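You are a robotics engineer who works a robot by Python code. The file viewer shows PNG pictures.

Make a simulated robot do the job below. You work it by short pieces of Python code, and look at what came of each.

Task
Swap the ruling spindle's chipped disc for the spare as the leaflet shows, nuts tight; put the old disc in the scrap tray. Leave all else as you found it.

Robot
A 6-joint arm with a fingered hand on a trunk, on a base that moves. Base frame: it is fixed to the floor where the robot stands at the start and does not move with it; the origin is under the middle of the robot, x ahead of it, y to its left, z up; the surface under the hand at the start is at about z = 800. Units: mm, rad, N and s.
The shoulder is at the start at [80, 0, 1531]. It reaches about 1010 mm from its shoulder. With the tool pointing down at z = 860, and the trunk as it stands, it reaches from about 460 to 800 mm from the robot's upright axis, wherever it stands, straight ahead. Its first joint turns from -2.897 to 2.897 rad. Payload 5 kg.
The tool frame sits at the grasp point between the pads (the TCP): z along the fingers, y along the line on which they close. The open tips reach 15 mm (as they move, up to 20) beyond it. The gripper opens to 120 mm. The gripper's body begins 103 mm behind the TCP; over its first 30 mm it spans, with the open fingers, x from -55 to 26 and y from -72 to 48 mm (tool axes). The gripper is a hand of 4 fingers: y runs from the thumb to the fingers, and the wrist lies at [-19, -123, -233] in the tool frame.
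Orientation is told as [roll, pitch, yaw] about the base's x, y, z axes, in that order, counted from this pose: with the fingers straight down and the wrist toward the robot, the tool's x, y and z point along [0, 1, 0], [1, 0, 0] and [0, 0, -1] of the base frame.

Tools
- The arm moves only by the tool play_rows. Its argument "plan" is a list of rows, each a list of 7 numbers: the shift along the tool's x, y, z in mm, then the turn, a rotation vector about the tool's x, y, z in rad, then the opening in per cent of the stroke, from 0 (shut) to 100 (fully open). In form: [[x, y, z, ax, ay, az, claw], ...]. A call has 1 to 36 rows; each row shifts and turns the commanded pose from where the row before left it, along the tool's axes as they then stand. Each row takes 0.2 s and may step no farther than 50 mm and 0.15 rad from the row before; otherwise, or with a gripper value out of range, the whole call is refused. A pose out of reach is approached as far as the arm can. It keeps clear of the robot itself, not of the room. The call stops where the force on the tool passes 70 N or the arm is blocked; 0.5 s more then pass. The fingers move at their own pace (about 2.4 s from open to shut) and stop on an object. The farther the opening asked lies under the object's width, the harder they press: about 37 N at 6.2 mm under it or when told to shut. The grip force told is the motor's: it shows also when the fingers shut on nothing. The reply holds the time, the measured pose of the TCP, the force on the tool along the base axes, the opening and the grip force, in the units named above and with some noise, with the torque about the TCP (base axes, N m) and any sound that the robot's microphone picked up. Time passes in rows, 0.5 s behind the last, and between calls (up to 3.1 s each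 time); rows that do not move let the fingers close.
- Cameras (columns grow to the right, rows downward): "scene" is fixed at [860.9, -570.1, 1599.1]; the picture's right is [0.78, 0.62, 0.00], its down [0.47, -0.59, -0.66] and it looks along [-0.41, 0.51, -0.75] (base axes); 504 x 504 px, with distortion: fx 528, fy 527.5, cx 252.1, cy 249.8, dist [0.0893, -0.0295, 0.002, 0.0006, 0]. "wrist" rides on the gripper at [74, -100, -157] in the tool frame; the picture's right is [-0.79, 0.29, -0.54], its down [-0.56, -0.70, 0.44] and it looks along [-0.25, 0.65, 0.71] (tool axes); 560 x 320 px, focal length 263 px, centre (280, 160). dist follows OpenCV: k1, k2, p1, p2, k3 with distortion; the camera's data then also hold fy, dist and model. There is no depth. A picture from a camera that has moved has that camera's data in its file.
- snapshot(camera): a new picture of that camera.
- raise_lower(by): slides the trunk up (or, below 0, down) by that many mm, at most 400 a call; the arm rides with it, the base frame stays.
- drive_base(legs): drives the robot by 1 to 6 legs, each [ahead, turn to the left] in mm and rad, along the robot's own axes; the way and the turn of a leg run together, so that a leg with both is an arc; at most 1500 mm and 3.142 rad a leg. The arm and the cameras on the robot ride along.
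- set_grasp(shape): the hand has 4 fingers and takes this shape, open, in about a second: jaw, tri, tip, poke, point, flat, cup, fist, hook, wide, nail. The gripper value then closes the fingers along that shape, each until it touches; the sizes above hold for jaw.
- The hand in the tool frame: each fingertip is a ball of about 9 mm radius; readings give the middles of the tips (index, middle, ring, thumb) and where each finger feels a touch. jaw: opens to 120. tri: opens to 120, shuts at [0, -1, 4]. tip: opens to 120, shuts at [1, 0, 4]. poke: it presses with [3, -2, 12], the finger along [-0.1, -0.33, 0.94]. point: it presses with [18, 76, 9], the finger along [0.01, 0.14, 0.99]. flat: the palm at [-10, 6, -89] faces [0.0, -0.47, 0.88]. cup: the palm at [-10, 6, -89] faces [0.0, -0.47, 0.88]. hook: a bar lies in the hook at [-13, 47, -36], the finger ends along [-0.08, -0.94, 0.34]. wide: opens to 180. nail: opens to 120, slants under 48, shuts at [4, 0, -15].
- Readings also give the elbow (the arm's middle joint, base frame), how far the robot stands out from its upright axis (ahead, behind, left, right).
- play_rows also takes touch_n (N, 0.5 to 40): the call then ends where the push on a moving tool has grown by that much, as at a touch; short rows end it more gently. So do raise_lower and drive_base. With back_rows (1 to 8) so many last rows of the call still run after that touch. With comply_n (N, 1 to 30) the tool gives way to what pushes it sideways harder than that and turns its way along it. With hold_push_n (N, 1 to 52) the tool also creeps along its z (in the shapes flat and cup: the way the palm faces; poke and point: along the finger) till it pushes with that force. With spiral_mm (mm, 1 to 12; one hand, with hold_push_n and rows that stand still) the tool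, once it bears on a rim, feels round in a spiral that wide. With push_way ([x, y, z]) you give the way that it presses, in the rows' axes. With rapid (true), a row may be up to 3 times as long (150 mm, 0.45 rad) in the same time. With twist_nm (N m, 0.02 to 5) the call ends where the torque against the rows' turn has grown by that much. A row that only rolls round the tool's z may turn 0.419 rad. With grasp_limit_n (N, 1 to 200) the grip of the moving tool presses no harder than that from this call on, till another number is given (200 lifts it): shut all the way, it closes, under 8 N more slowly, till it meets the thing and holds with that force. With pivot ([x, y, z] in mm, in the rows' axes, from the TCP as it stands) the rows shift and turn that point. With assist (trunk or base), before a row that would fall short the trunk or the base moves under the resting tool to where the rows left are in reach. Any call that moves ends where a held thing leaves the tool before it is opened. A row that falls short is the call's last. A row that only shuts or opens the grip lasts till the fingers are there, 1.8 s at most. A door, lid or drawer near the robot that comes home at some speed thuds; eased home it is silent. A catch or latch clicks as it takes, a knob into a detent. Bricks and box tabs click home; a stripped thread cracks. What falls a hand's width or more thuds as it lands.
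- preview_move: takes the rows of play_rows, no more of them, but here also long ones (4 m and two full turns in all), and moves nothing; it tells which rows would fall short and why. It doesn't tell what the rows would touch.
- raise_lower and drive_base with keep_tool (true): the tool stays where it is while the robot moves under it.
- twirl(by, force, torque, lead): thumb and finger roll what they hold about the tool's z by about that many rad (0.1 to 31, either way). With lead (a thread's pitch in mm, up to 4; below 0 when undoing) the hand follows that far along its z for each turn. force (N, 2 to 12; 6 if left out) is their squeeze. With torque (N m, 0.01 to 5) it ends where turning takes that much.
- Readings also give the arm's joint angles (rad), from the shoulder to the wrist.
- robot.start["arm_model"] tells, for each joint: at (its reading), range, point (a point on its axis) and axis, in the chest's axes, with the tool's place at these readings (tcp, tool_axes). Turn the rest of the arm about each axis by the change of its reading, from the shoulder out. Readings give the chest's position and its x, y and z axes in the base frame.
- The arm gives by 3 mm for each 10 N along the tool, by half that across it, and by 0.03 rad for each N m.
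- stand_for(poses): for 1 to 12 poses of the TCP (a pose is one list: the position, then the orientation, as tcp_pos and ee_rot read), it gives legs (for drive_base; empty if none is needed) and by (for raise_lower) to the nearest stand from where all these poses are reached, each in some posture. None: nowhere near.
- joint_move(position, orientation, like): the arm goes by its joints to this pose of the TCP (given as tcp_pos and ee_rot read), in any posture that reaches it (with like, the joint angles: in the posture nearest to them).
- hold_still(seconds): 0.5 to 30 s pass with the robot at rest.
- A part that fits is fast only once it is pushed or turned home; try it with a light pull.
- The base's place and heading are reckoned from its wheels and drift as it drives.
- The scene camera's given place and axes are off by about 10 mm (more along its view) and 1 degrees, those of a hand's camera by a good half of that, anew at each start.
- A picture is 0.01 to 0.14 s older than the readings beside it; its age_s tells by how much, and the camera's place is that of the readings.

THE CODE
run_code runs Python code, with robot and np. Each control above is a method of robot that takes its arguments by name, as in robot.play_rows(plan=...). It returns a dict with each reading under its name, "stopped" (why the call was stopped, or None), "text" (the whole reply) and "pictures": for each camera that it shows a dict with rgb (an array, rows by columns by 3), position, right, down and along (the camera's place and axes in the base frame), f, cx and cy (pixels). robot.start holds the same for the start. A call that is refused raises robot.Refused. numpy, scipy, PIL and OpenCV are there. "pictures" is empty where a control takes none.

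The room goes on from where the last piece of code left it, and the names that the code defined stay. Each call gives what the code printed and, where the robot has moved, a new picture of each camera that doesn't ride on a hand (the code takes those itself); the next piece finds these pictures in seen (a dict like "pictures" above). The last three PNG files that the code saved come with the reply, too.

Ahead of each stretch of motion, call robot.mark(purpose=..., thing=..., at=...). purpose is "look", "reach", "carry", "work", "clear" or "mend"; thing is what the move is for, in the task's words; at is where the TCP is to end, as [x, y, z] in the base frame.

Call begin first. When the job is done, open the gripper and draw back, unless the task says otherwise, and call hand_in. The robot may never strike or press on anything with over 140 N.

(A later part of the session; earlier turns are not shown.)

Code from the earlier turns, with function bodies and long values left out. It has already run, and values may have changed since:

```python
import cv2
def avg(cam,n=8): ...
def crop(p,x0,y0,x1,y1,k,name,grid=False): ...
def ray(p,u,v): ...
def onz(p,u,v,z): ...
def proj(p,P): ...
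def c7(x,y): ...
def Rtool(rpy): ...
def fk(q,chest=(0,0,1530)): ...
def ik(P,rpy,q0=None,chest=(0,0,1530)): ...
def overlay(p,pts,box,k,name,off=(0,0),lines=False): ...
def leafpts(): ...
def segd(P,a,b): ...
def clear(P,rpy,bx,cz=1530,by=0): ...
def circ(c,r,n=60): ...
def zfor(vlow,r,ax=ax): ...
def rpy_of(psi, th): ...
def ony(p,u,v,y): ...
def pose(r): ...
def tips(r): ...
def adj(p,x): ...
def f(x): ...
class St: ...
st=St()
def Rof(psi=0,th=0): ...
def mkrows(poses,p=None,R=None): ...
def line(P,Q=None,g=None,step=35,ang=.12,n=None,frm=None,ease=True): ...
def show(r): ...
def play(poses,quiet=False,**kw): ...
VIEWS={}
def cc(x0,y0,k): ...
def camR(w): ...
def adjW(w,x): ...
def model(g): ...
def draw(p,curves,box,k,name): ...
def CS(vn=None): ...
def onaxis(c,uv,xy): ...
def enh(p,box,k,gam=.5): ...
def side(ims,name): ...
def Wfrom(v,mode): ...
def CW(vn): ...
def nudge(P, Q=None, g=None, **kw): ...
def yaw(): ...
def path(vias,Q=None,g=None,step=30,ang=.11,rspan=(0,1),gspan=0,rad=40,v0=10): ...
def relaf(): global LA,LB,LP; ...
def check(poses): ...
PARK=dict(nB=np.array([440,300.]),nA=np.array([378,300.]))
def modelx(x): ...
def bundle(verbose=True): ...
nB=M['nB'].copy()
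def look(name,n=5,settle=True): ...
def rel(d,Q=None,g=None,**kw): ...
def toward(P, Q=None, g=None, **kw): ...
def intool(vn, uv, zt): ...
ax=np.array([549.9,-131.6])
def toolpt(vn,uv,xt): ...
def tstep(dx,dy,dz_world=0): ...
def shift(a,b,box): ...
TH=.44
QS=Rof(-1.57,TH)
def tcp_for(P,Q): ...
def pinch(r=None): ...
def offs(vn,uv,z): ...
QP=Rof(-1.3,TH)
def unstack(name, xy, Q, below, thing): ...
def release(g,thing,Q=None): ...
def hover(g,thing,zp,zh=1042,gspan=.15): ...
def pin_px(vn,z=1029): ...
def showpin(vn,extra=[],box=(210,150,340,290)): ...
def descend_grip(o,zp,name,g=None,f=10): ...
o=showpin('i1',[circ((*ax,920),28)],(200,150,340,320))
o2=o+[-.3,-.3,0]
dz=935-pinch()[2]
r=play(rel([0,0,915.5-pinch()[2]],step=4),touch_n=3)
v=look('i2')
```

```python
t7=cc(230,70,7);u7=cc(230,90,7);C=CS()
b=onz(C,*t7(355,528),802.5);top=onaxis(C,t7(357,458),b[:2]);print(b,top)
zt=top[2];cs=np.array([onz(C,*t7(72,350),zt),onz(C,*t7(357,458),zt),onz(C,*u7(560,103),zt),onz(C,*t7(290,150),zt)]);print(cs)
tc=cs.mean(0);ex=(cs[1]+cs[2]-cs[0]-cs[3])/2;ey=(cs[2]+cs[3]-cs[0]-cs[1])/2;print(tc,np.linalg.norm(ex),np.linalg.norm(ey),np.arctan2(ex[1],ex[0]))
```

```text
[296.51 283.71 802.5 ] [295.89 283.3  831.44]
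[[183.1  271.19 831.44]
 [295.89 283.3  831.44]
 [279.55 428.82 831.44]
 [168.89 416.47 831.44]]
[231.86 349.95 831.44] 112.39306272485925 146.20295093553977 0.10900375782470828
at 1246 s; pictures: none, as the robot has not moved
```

```python
xy=tc[:2]+14*ex[:2]/np.linalg.norm(ex);QT=Rof(-1.25,TH)
z0=pinch()[2];T=tcp_for([*xy,842],QT)
robot.mark(purpose='carry',thing='chipped disc',at=list(map(float,T-[0,0,26])))
r=play(rel([0,0,1040-z0],step=5),touch_n=6)
if not r['stopped']:
    top=st.p+[0,0,28]
    ps=path([top,[430,60,top[2]],[T[0],T[1],950],T],QT,0,step=38,rspan=(.15,.8),rad=[20,120,60])
    if check(ps):
        play(ps)
        r=play(rel([0,0,-34],step=3),touch_n=2)
v=look('t1',settle=False);crop(v['W'],120,60,440,320,3,'w1.png');crop(v['S'],215,50,335,170,7,'s1.png',True)
```

```text
stop: None | tcp [547.1, -133.0, 1042.5] [0.436, 0.007, -1.565] F [-0.2, -0.1, -0.4] T [-0.02, 0.01, 0.01] w 51.1 gf 10.2 tips [-0.1, 33.4, 5.4] [-1.2, -37.5, 2.9] chest [-225.9, 0.3, 1553.8]
   > touch: [[-0.1, 28.0, 5.5], -, -, [1.1, -29.4, 4.2]]
   > joints allow a turn about the tool's z of: [1.396, -3.491]
   meas-cmd [ 0.26  0.61 -0.75] [6.99 4.02 5.01]
22 rows; leaflet clearance 149 ik 0.0 every row is in reach
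stop: None | tcp [241.9, 349.9, 845.9] [0.439, -0.001, -1.244] F [-0.4, 0.1, 0.5] T [0.02, 0.03, 0.02] w 51.0 gf 10.3 tips [-0.4, 34.3, 4.4] [-0.3, -35.4, 2.6] chest [-226.1, 0.5, 1553.8]
   > touch: [[0.9, 28.4, 4.8], -, -, [1.1, -29.1, 4.2]]
   > joints allow a turn about the tool's z of: [0.524, -1.745]
   meas-cmd [-1.83 -0.89  0.49] [-1.27  0.63  6.  ]
stop: stopped in row 11: the force on the tool changed by as much as was asked; the commanded pose now lies on the row's line, as far along as the tool got | tcp [241.5, 350.2, 820.0] [0.439, 0.003, -1.245] F [0.3, -0.4, 0.4] T [0.06, 0.02, 0.02] w 50.8 gf 9.5 tips [-0.4, 34.3, 4.4] [-0.3, -35.4, 2.6] chest [-226.0, 0.6, 1553.7]
   > touch: [[1.1, 28.2, 5.5], -, -, [0.7, -29.7, 5.2]]
   > joints allow a turn about the tool's z of: [0.524, -1.92]
   > stopped in row 11: the force on the tool changed by as much as was asked; the commanded pose now lies on the row's line, as far along as the tool got
   meas-cmd [0. 0. 0.] [0. 0. 0.]
at 1259 s; pictures: scene, w1.png, s1.png
```

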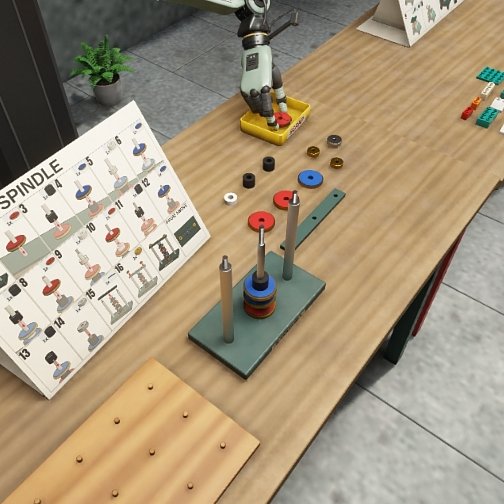

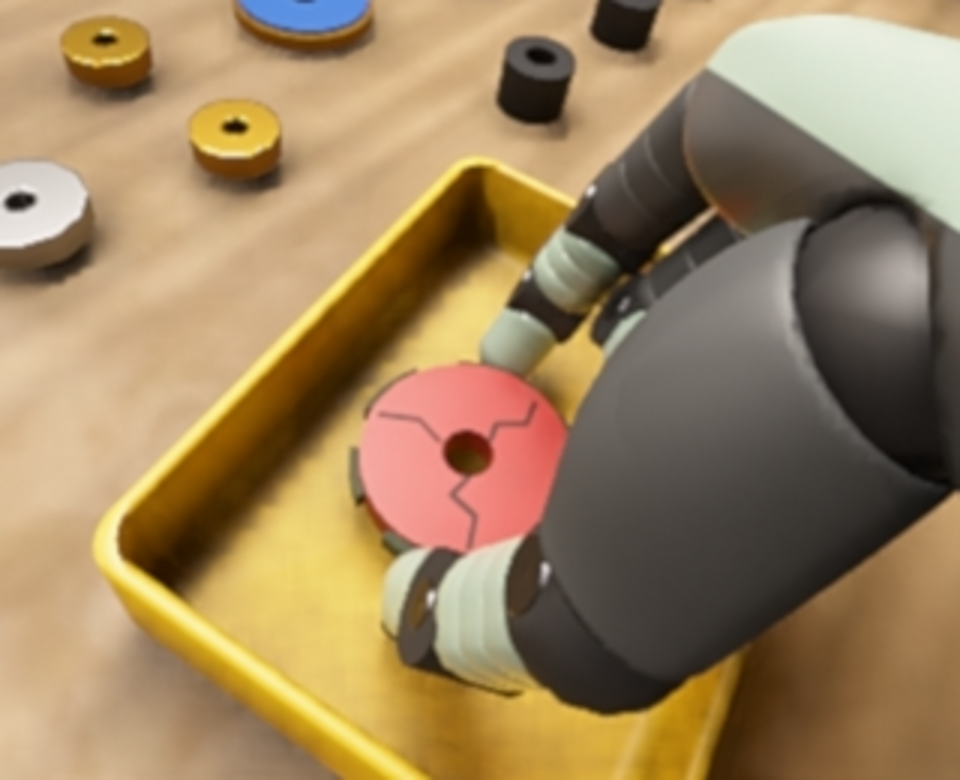

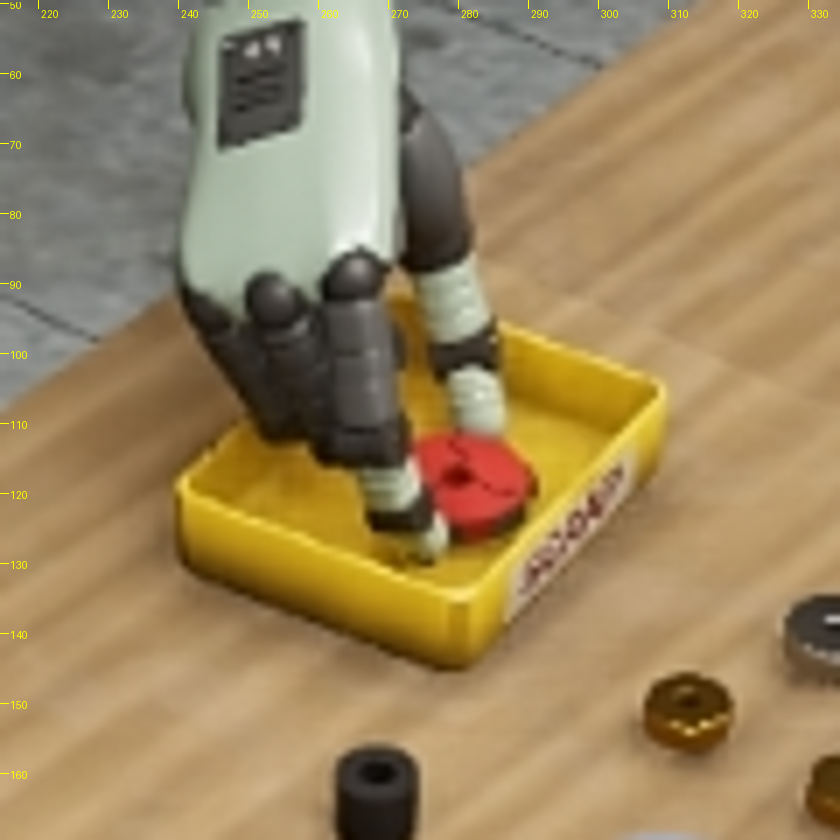

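```python
release(54,'chipped disc',QT)
def goto_part(xy,Q,g,thing,zh=835,ztop=905,up=None):
    T=tcp_for([*xy,zh],Q)
    vias=[[st.p[0],st.p[1],ztop],[T[0],T[1],ztop],T] if up is None else up+[T]
    ps=path(vias,Q,g,step=38,rspan=(.15,.8),rad=[40,40] if up is None else [20,90,60],gspan=.2)
    if not check(ps): raise Exception('path')
    robot.mark(purpose='reach',thing=thing,at=list(map(float,tcp_for([*xy,812],Q))))
    play(ps)
QSP=Rof(-1.4,TH)
goto_part([417.5,47.5],QSP,57,'spare disc')
v=look('s1');draw(CW('s1'),[circ((417.5,47.5,811.5),28.5),circ((417.5,47.5,811.5),6,20)],(200,150,340,300),6,'w1.png');crop(v['S'],200,80,340,250,6,'s1.png',True)
```

```text
16 rows; leaflet clearance 173 ik 0.0 every row is in reach
stop: None | tcp [416.4, 46.0, 838.0] [0.44, 0.001, -1.395] F [0.7, -0.2, 0.2] T [0.02, -0.03, 0.01] w 67.6 gf 0.0 tips [-0.2, 43.2, 4.5] [0.4, -43.9, 3.4] chest [-225.9, 0.3, 1553.8]
   > joints allow a turn about the tool's z of: [1.396, -1.047]
   meas-cmd [ 1.02 -1.13 -0.41] [0.99 0.17 5.  ]
at 1264 s; pictures: scene, w1.png, s1.png
```

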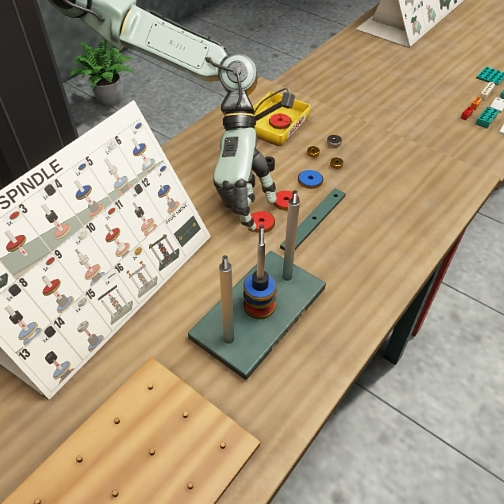

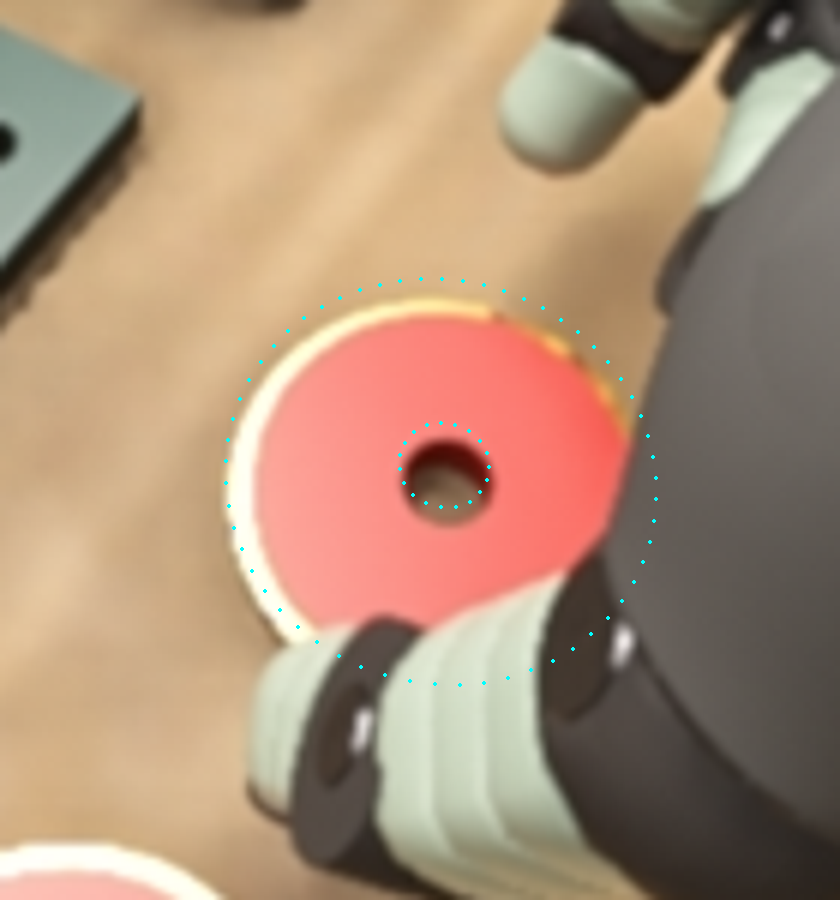

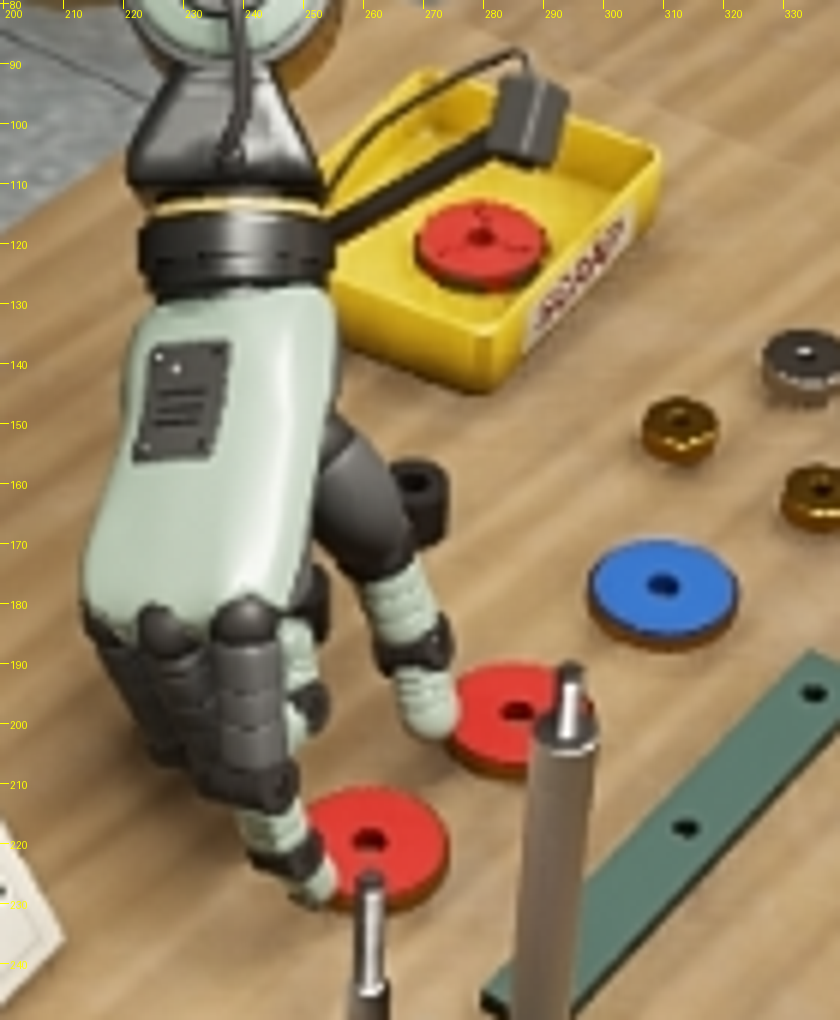

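```python
def table_grip(o,name,f=10,zfast=821,box=(210,150,350,290),g=None):
    d=np.array([o[0],o[1],0])
    play(path([st.p+d+[0,0,-4],st.p+d+[0,0,zfast-pinch()[2]]],None,g,step=8,rad=3,v0=5),quiet=True)
    pc=st.p.copy();Rc=st.R.copy()
    r=play(rel([0,0,-15],step=1.5),touch_n=1.5)
    st.p=np.r_[pc[:2],st.p[2]];st.R=Rc
    play(rel([0,0,0],None,0,n=1),grasp_limit_n=f,quiet=True)
    v=look(name);show(st.r);print('pinch',pinch())
    crop(v['W'],*box,6,'w1.png',True)
    u,w=proj(CS(),pinch());crop(v['S'],int(u)-35,int(w)-40,int(u)+35,int(w)+25,11,'s1.png')
o=offs('s1',cc(200,150,6)(448,483),811.5);print(o)
table_grip(o+[0,-.5,0],'s2')
```

```text
[ -2.83   3.18 -23.4 ]
stop: stopped in row 8: the force on the tool changed by as much as was asked; the commanded pose now lies on the row's line, as far along as the tool got | tcp [413.5, 50.3, 814.9] [0.441, 0.001, -1.395] F [0.9, -0.4, 0.2] T [0.03, 0.03, 0.0] w 67.6 gf 0.1 tips [0.0, 42.5, 5.0] [0.2, -46.0, 2.2] chest [-226.1, 0.3, 1553.7]
   > touch: [-, -, -, [-6.4, -47.9, 14.2]]
   > joints allow a turn about the tool's z of: [1.396, -1.222]
   > stopped in row 8: the force on the tool changed by as much as was asked; the commanded pose now lies on the row's line, as far along as the tool got
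   meas-cmd [0. 0. 0.] [0. 0. 0.]
stop: None | tcp [413.5, 50.3, 815.2] [0.441, 0.001, -1.395] F [0.3, -0.7, 1.8] T [0.0, 0.01, 0.01] w 50.2 gf 9.9 tips [-0.1, 33.0, 4.4] [0.9, -36.0, 3.0] chest [-226.2, 0.3, 1553.8]
   > mean force: [-0.16, -0.13, 1.6]
   > touch: [[-1.4, 26.5, 6.1], -, -, [0.4, -29.5, 7.2]]
pinch [415.63  50.68 811.8 ]
at 1269 s; pictures: scene, w1.png, s1.png
```

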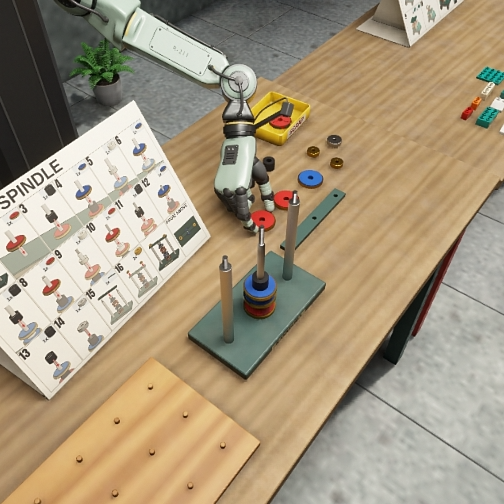

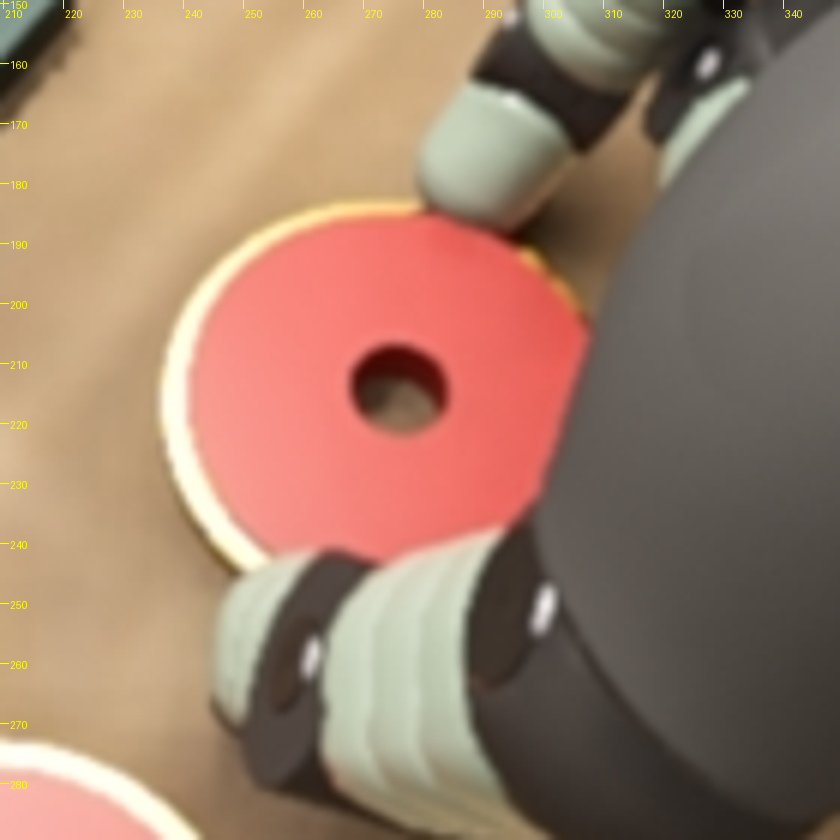

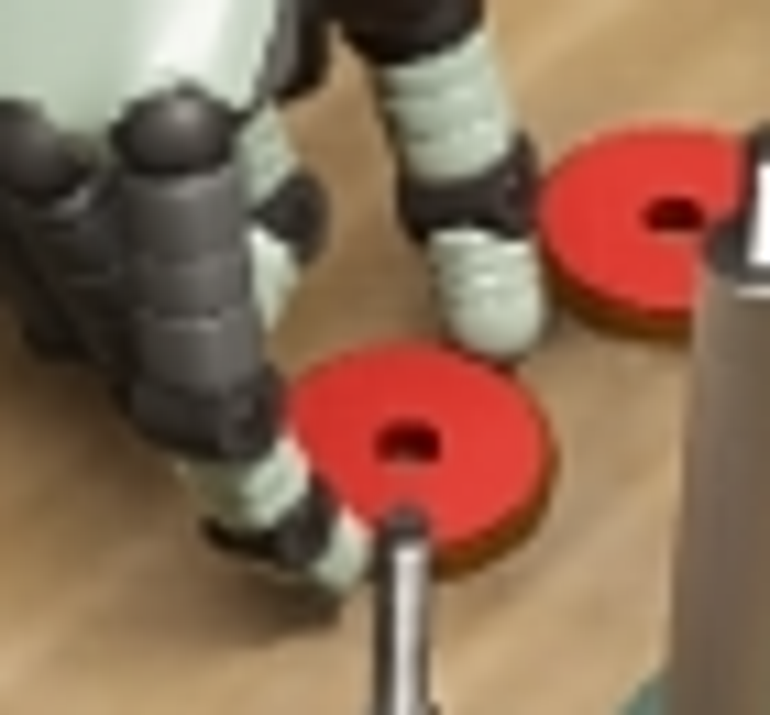

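```python
robot.mark(purpose='carry',thing='spare disc',at=list(map(float,tcp_for([*ax,921],QS))))
r=play(rel([0,0,12],step=4))
v=look('s3');show(st.r);crop(v['W'],210,150,350,290,6,'w1.png',True)
u,w=proj(CS(),pinch());crop(v['S'],int(u)-35,int(w)-40,int(u)+35,int(w)+25,11,'s1.png')
```

```text
stop: None | tcp [414.9, 50.5, 827.8] [0.44, 0.001, -1.395] F [0.2, 0.2, -0.5] T [0.04, 0.01, 0.01] w 40.0 gf 10.0 tips [1.1, 27.2, 4.2] [0.4, -31.3, 3.4] chest [-226.0, 0.4, 1553.8]
   > touch: [[-0.8, 20.7, 5.2], -, -, [-1.3, -33.8, 14.1]]
   > joints allow a turn about the tool's z of: [1.396, -1.222]
   meas-cmd [2.35 0.69 0.9 ] [0.99 0.17 5.  ]
stop: None | tcp [414.1, 50.4, 828.2] [0.441, 0.001, -1.395] F [-0.2, 0.7, -1.7] T [0.02, -0.01, 0.01] w 37.4 gf 4.5 tips [-0.2, 27.7, 4.7] [0.4, -31.3, 3.4] chest [-226.0, 0.4, 1553.8]
   > mean force: [-0.12, 0.04, -0.47]
   > touch: [[-2.2, 20.9, 6.9], -, -, [-0.8, -33.4, 14.8]]
at 1271 s; pictures: scene, w1.png, s1.png
```

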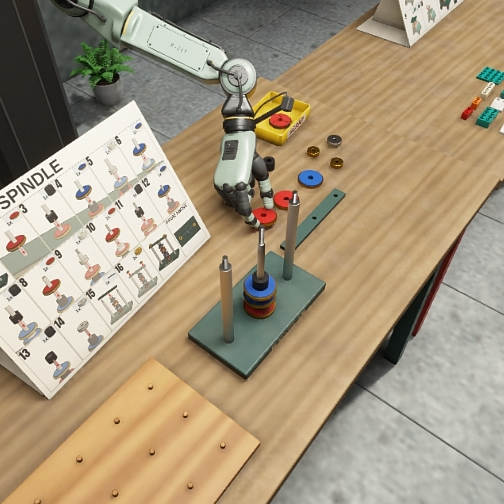

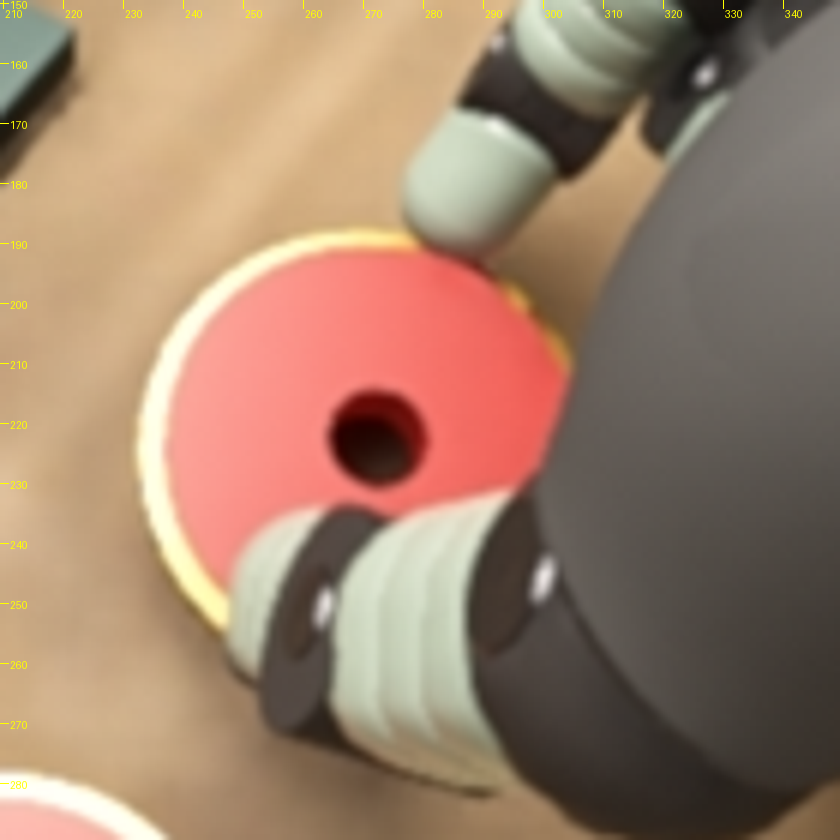

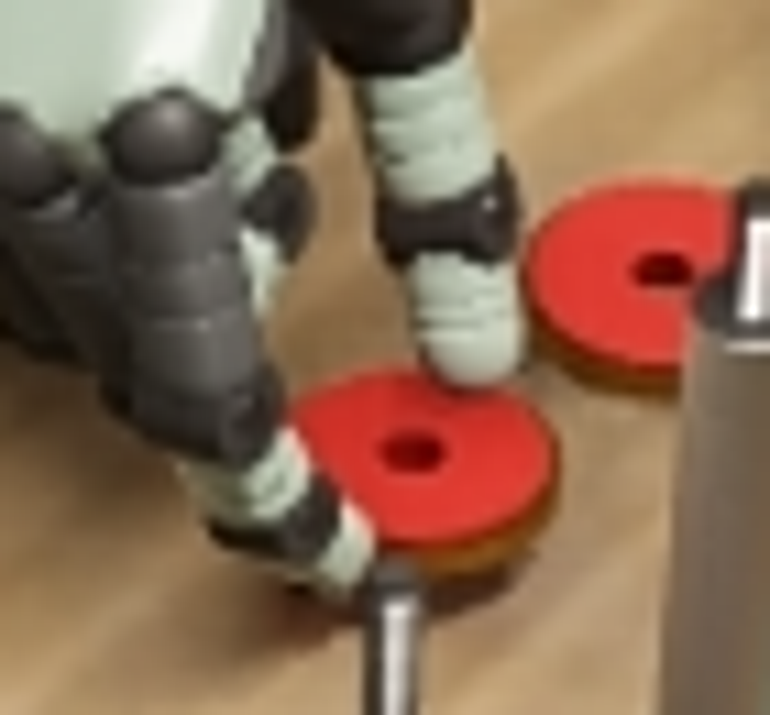

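```python
robot.mark(purpose='mend',thing='spare disc',at=[416,52,838])
play(rel([0,0,-7.5],step=2.5),touch_n=4)
play([(st.p,st.R,55)]*3,quiet=True)
play(path([st.p+[0,0,25],st.p+[0,10,75]],Rof(-.8,.15),55,rspan=(.25,1),step=20,rad=10),quiet=True)
r=robot.set_grasp(shape='tri');st.r=r;st.g=100
v=look('s4');show(st.r);crop(v['W'],130,120,400,320,4,'w1.png',True);crop(v['S'],220,150,340,260,8,'s1.png',True)
for P in [(417,52,815),(550,-131.6,938)]:
    print([(ps,*(lambda c:(c[0],min(c[1])))(clear(P,rpy_of(ps,0),-226,1553.7))) for ps in (-1.57,-1.2,-.8,-.6,-.35,0,.3)])
```

```text
stop: None | tcp [414.4, 49.0, 821.3] [0.441, 0.003, -1.395] F [-0.2, -0.2, 2.9] T [0.09, 0.0, 0.03] w 36.9 gf 6.4 tips [-0.2, 27.7, 4.7] [0.4, -31.3, 3.4] chest [-226.3, -1.4, 1554.0]
   > touch: [[-2.4, 21.0, 7.7], -, -, [-2.2, -32.8, 14.2]]
   > joints allow a turn about the tool's z of: [1.396, -1.222]
   meas-cmd [ 1.85 -0.81  1.9 ] [ 3.13 -0.47  5.  ]
stop: None | tcp [415.7, 59.1, 895.7] [0.147, 0.006, -0.799] F [1.1, -0.5, 0.5] T [0.01, 0.01, 0.01] w 113.9 gf 0.1 tips [11.2, 69.5, 5.0] [-0.3, -70.0, 2.3] chest [-226.0, -0.3, 1554.3]
   > mean force: [0.07, 0.07, 0.01]
[(-1.57, 9, 208), (-1.2, 0, 177), (-0.8, 0, 156), (-0.6, 0, 142), (-0.35, 0, 121), (0, 0, 87), (0.3, 0, 58)]
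[(-1.57, 21, 223), (-1.2, 0, 172), (-0.8, 0, 127), (-0.6, 0, 118), (-0.35, 0, 114), (0, 0, 119), (0.3, 0, 135)]
at 1279 s; pictures: scene, w1.png, s1.png
```

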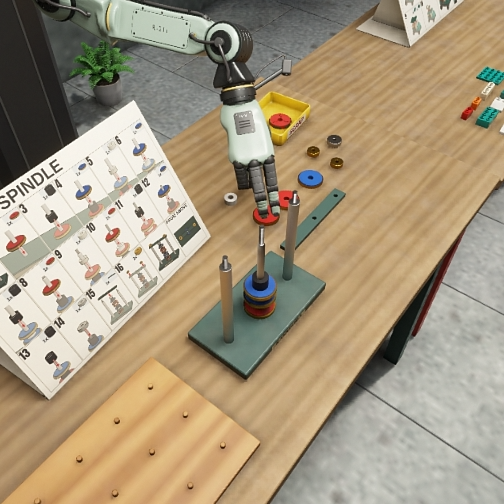

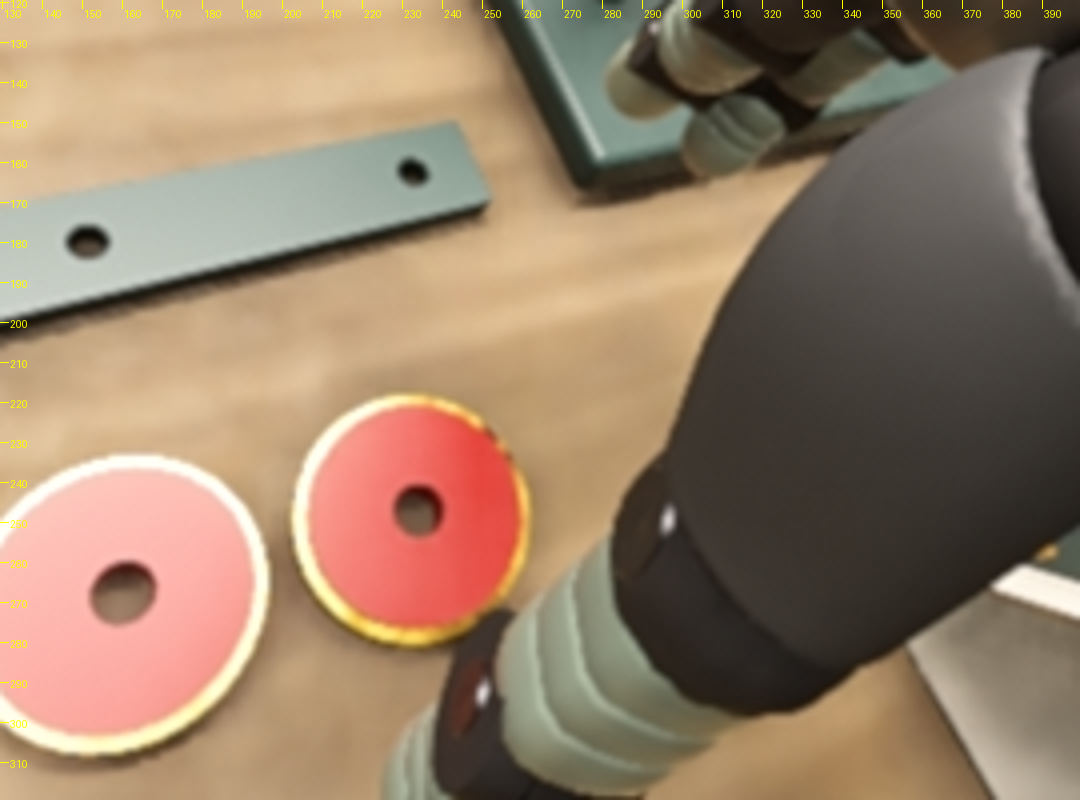

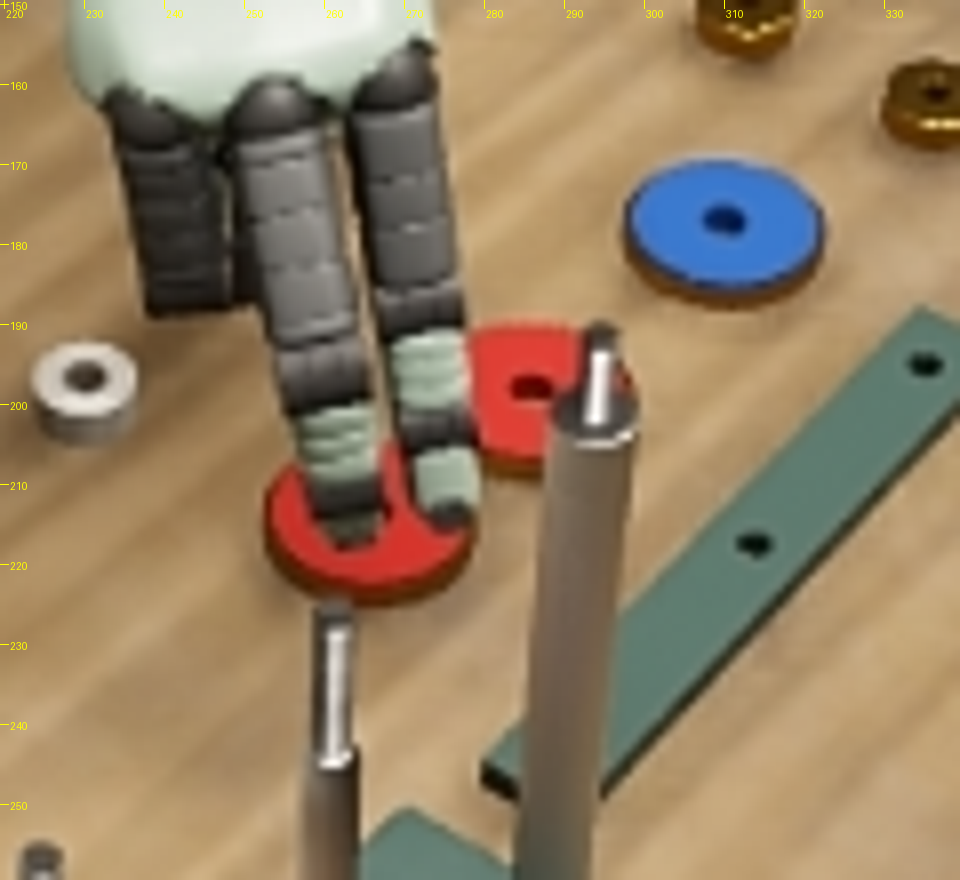

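```python
c=onz(CW('s4'),*cc(130,120,4)(419,510),811.5);print(c,onz(CW('s4'),*cc(130,120,4)(123,594),811.5))
QU=Rof(-.3,0)
T=tcp_for([c[0],c[1],833],QU)
ps=path([T+[0,0,25],T],QU,57,step=15,rad=15,rspan=(0,.65))
check(ps)
robot.mark(purpose='reach',thing='spare disc',at=list(map(float,T-[0,0,22])))
play(ps+[ps[-1]]*1)
v=look('s5');show(st.r);print(st.r['fingertips']);draw(CW('s5'),[circ(c,28.5),circ(c,6,20)],(200,150,340,300),6,'w1.png')
```

```text
[414.62  70.   811.5 ] [420.11 133.45 811.5 ]
7 rows; leaflet clearance 131 ik 0.0 every row is in reach
stop: None | tcp [416.4, 69.9, 838.3] [0.002, -0.003, -0.298] F [0.1, 0.2, 0.9] T [0.0, 0.02, -0.01] w 69.8 gf 0.0 tips [11.4, 42.9, 4.3] [0.2, -44.8, 4.0] chest [-226.2, -0.2, 1554.3]
   > joints allow a turn about the tool's z of: [1.222, -1.745]
   meas-cmd [1.93 0.37 1.3 ] [ 1.03 -3.46  2.  ]
stop: None | tcp [416.4, 69.8, 838.3] [0.002, -0.003, -0.298] F [0.4, 0.6, 0.6] T [0.01, 0.0, 0.01] w 68.3 gf 0.1 tips [11.4, 42.9, 4.3] [-0.7, -44.4, 3.7] chest [-226.1, -0.2, 1554.3]
   > mean force: [-0.1, 0.23, -0.04]
[[11.4, 42.9, 4.3], [-12.0, 43.2, 4.7], [-32.2, -7.8, -66.6], [-0.7, -44.4, 3.7]]
at 1283 s; pictures: scene, w1.png
```

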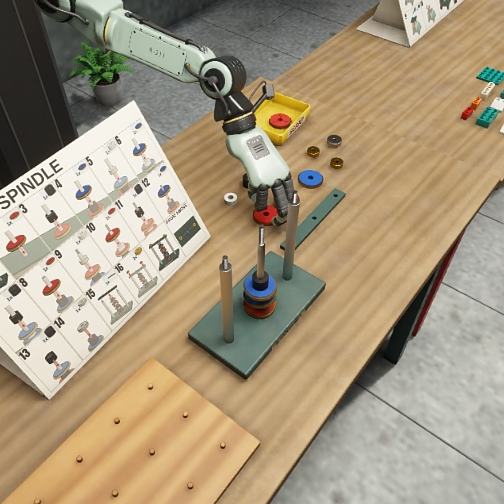

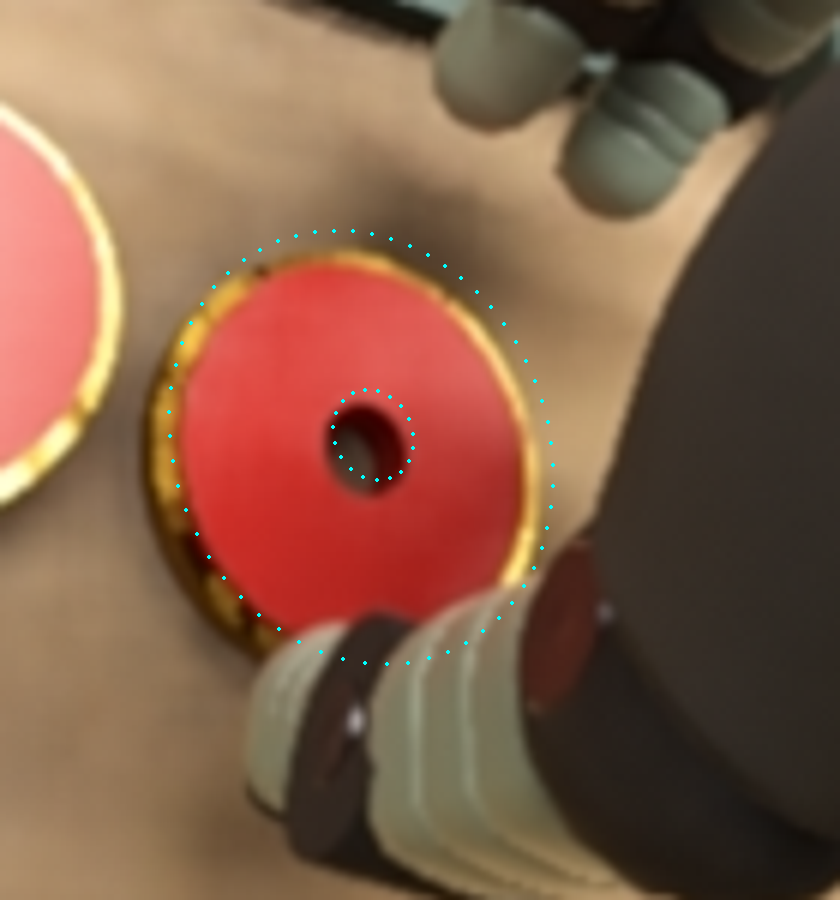

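```python
for z in (808,810,812): print(z,onz(CW('s5'),*cc(200,150,6)(364,450),z),onz(CW('s4'),*cc(130,120,4)(419,510),z))
def press_grip(o,name,f=7,push=3,box=(210,150,350,290),zfast=819):
    d=np.array([o[0],o[1],0])
    play(path([st.p+d+[0,0,-4],st.p+d+[0,0,zfast-pinch()[2]]],None,None,step=8,rad=3,v0=5),quiet=True)
    pc=st.p.copy();Rc=st.R.copy()
    r=play(rel([0,0,-15],step=1.5),touch_n=1.5)
    play([(st.p,st.R,st.g)]*2+[(st.p,st.R,0)]*6,grasp_limit_n=f,hold_push_n=push)
    st.p=np.r_[pc[:2],st.p[2]];st.R=Rc
    v=look(name,settle=False);print('pinch',pinch(),st.r['fingertips'])
    crop(v['W'],*box,6,'w1.png',True)
o=offs('s5',cc(200,150,6)(364,450),810);print(o)
press_grip(o,'s6')
```

```text
808 [413.57  69.51 808.  ] [415.12  68.74 808.  ]
810 [412.79  70.52 810.  ] [414.83  69.46 810.  ]
812 [412.01  71.54 812.  ] [414.55  70.18 812.  ]
[ -3.77   0.24 -24.3 ]
stop: stopped in row 7: the force on the tool changed by as much as was asked; the commanded pose now lies on the row's line, as far along as the tool got | tcp [412.4, 69.7, 814.8] [0.002, -0.001, -0.298] F [0.1, 0.2, 0.0] T [0.02, 0.04, -0.02] w 68.7 gf 0.0 tips [11.4, 42.9, 4.3] [-0.7, -44.4, 3.7] chest [-225.9, -0.2, 1554.2]
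   > joints allow a turn about the tool's z of: [1.047, -1.571]
   > stopped in row 7: the force on the tool changed by as much as was asked; the commanded pose now lies on the row's line, as far along as the tool got
   meas-cmd [0. 0. 0.] [0. 0. 0.]
stop: None | tcp [412.4, 70.0, 814.8] [0.002, 0.001, -0.299] F [-1.0, 0.2, 3.8] T [0.06, 0.15, 0.02] w 48.2 gf 6.7 tips [12.1, 31.3, 4.6] [0.1, -38.3, 3.5] chest [-225.9, -0.3, 1554.4]
   > mean force: [-0.74, 0.11, 2.91]
   > touch: [[10.8, 24.3, 5.0], [-8.0, 23.2, 5.4], -, [2.5, -35.3, 8.5]]
   > joints allow a turn about the tool's z of: [1.047, -1.571]
   meas-cmd [0. 0. 0.] [0. 0. 0.]
pinch [412.55  70.49 810.8 ] [[12.1, 31.3, 4.6], [-11.7, 30.3, 5.2], [-32.5, -7.6, -69.8], [0.1, -38.3, 3.5]]
at 1288 s; pictures: scene, w1.png
```

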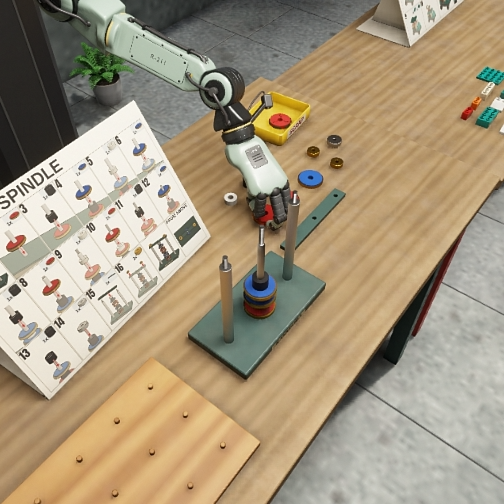

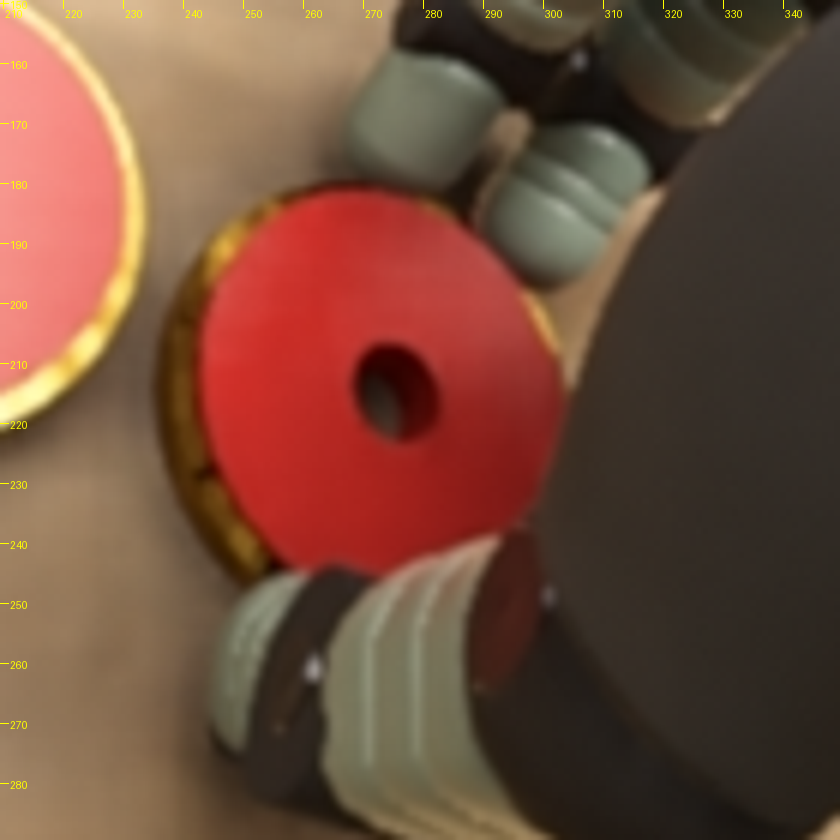

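```python
robot.mark(purpose='carry',thing='spare disc',at=[550,-131.6,936])
r=play(rel([0,0,13],step=4))
v=look('s7',settle=False);crop(v['W'],210,150,350,290,6,'w0.png',True)
show(robot.hold_still(seconds=2.5))
v=look('s8');show(st.r);print(st.r['fingertips']);crop(v['W'],210,150,350,290,6,'w1.png',True)
```

```text
stop: None | tcp [412.7, 71.1, 825.7] [0.002, 0.001, -0.299] F [-0.4, 0.9, -0.6] T [-0.01, -0.02, 0.01] w 47.5 gf 6.6 tips [12.1, 31.3, 4.6] [0.1, -38.3, 3.5] chest [-225.9, 0.1, 1554.3]
   > touch: [[9.9, 23.4, 4.3], [-8.8, 23.5, 4.4], -, [0.9, -29.8, 5.7]]
   > joints allow a turn about the tool's z of: [1.047, -1.745]
   meas-cmd [ 2.    1.33 -2.1 ] [2.21 0.37 1.  ]
stop: None | tcp [412.9, 71.1, 825.7] [0.002, 0.001, -0.299] F [-0.7, 0.0, -0.3] T [0.03, 0.04, -0.01] w 47.5 gf 6.9 tips [12.1, 31.3, 4.6] [0.1, -38.3, 3.5] chest [-225.8, 0.1, 1554.3]
   > mean force: [0.04, -0.16, -0.26]
   > touch: [[11.5, 24.1, 5.1], [-8.8, 23.6, 4.4], -, [0.8, -30.6, 5.0]]
stop: None | tcp [412.9, 71.1, 825.7] [0.002, 0.001, -0.299] F [-0.2, 0.3, -0.8] T [0.0, -0.01, 0.02] w 47.5 gf 7.3 tips [12.1, 31.3, 4.6] [0.1, -38.3, 3.5] chest [-225.8, 0.1, 1554.3]
   > mean force: [-0.24, 0.07, -0.18]
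   > touch: [[11.1, 24.3, 4.8], [-8.9, 24.0, 4.7], -, [0.7, -29.6, 5.2]]
[[12.1, 31.3, 4.6], [-11.7, 30.3, 5.2], [-34.0, -5.4, -78.6], [0.1, -38.3, 3.5]]
at 1292 s; pictures: scene, w0.png, w1.png
```

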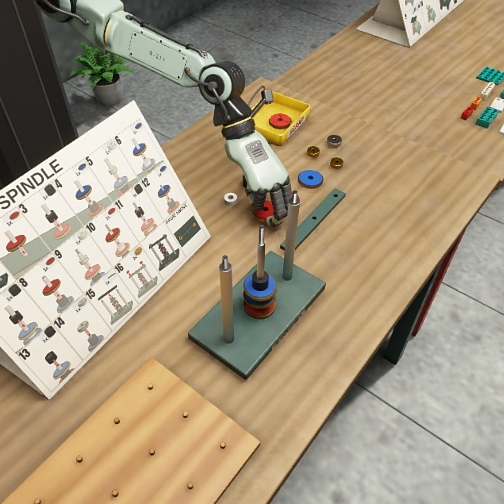

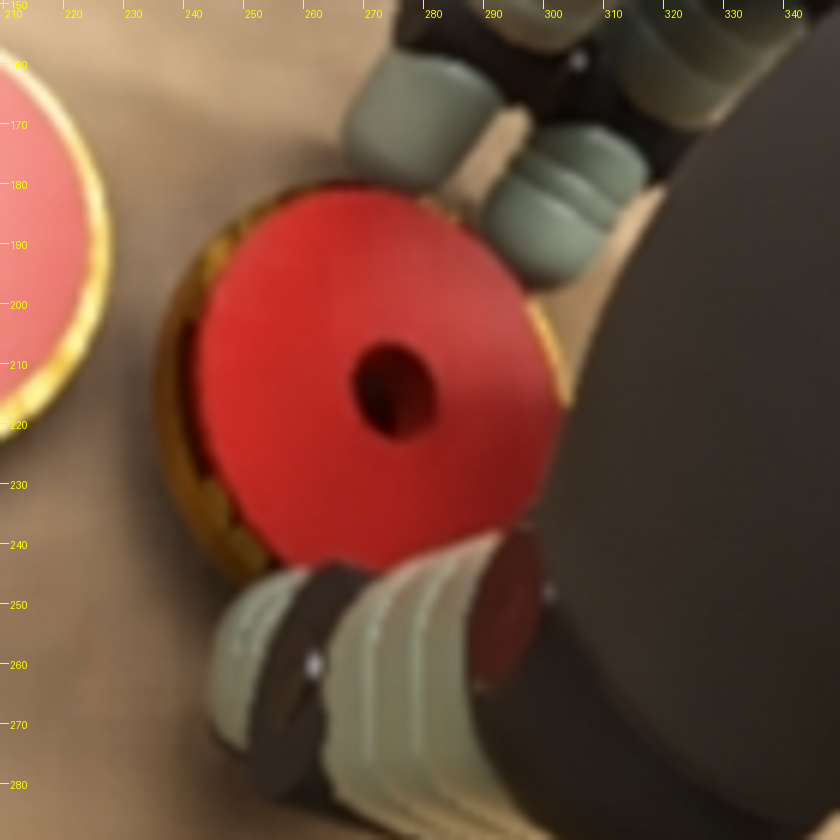

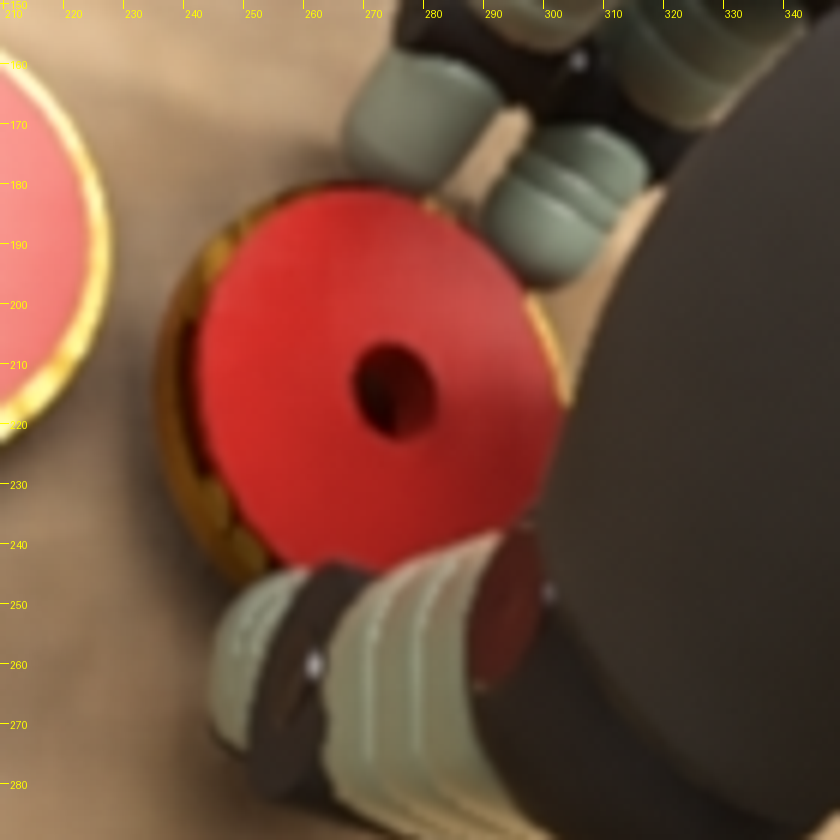

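```python
def hole_px(vn,guess,thr=None,rad=13):
    a=VIEWS[vn]['W']['rgb'].astype(float).max(2);x0,y0=int(guess[0])-rad,int(guess[1])-rad
    a=cv2.resize(a[y0:y0+2*rad+1,x0:x0+2*rad+1],None,fx=4,fy=4,interpolation=cv2.INTER_CUBIC)
    ring=np.r_[a[0],a[-1],a[:,0],a[:,-1]];t=thr or .72*np.median(ring)
    cs,_=cv2.findContours((a<t).astype(np.uint8),cv2.RETR_EXTERNAL,cv2.CHAIN_APPROX_NONE)
    c=max(cs,key=cv2.contourArea);h=cv2.convexHull(c);m=cv2.moments(h)
    return (x0+(m['m10']/m['m00']+.5)/4-.5,y0+(m['m01']/m['m00']+.5)/4-.5),m['m00']/16
hp,ar=hole_px('s8',(275.3,214.7));HOLD=intool('s8',hp,4.7);print(hp,ar,HOLD)
def carry_over(zheld,Q,HOLD,step=34):
    T=np.array([*ax,zheld])-Q@HOLD
    ps=path([[st.p[0],st.p[1],950],[(st.p[0]+T[0])/2-20,(st.p[1]+T[1])/2,T[2]+5],T],Q,0,step=step,rspan=(.2,.9),rad=[60,90],v0=8)
    if not check(ps): raise Exception('path')
    play(ps)
carry_over(1096,QU,HOLD)
v=look('s9');show(st.r)
draw(CW('s9'),[circ((*ax,1029),3,14),circ(nB-[0,0,1.5],3,14)],(130,120,350,300),6,'w1.png');crop(v['S'],205,130,325,290,6,'s1.png')
```

```text
(275.57304601408373, 215.13978256195236) 193.78125 [-0.   -3.34  4.7 ]
16 rows; leaflet clearance 132 ik 0.0 every row is in reach
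stop: None | tcp [556.3, -132.7, 1099.3] [0.003, 0.004, -0.299] F [-0.1, -1.0, -0.8] T [0.01, -0.01, 0.04] w 46.3 gf 6.9 tips [10.1, 31.0, 4.8] [0.1, -38.3, 3.5] chest [-225.5, -0.1, 1554.3]
   > touch: [[9.3, 24.3, 6.6], [-9.3, 23.6, 6.0], -, [1.3, -29.9, 6.0]]
   > joints allow a turn about the tool's z of: [1.396, -1.396]
   meas-cmd [ 3.21 -0.12 -1.4 ] [4.05 2.94 0.99]
stop: None | tcp [556.2, -132.5, 1099.2] [0.001, 0.001, -0.298] F [0.8, 0.4, -0.3] T [0.02, 0.0, 0.01] w 46.3 gf 7.0 tips [10.1, 31.0, 4.8] [0.1, -38.3, 3.5] chest [-225.6, -0.1, 1554.3]
   > mean force: [-0.17, -0.15, -0.64]
   > touch: [[10.2, 24.2, 5.5], [-9.1, 24.3, 6.1], -, [0.9, -29.2, 6.4]]
at 1297 s; pictures: scene, w1.png, s1.png
```

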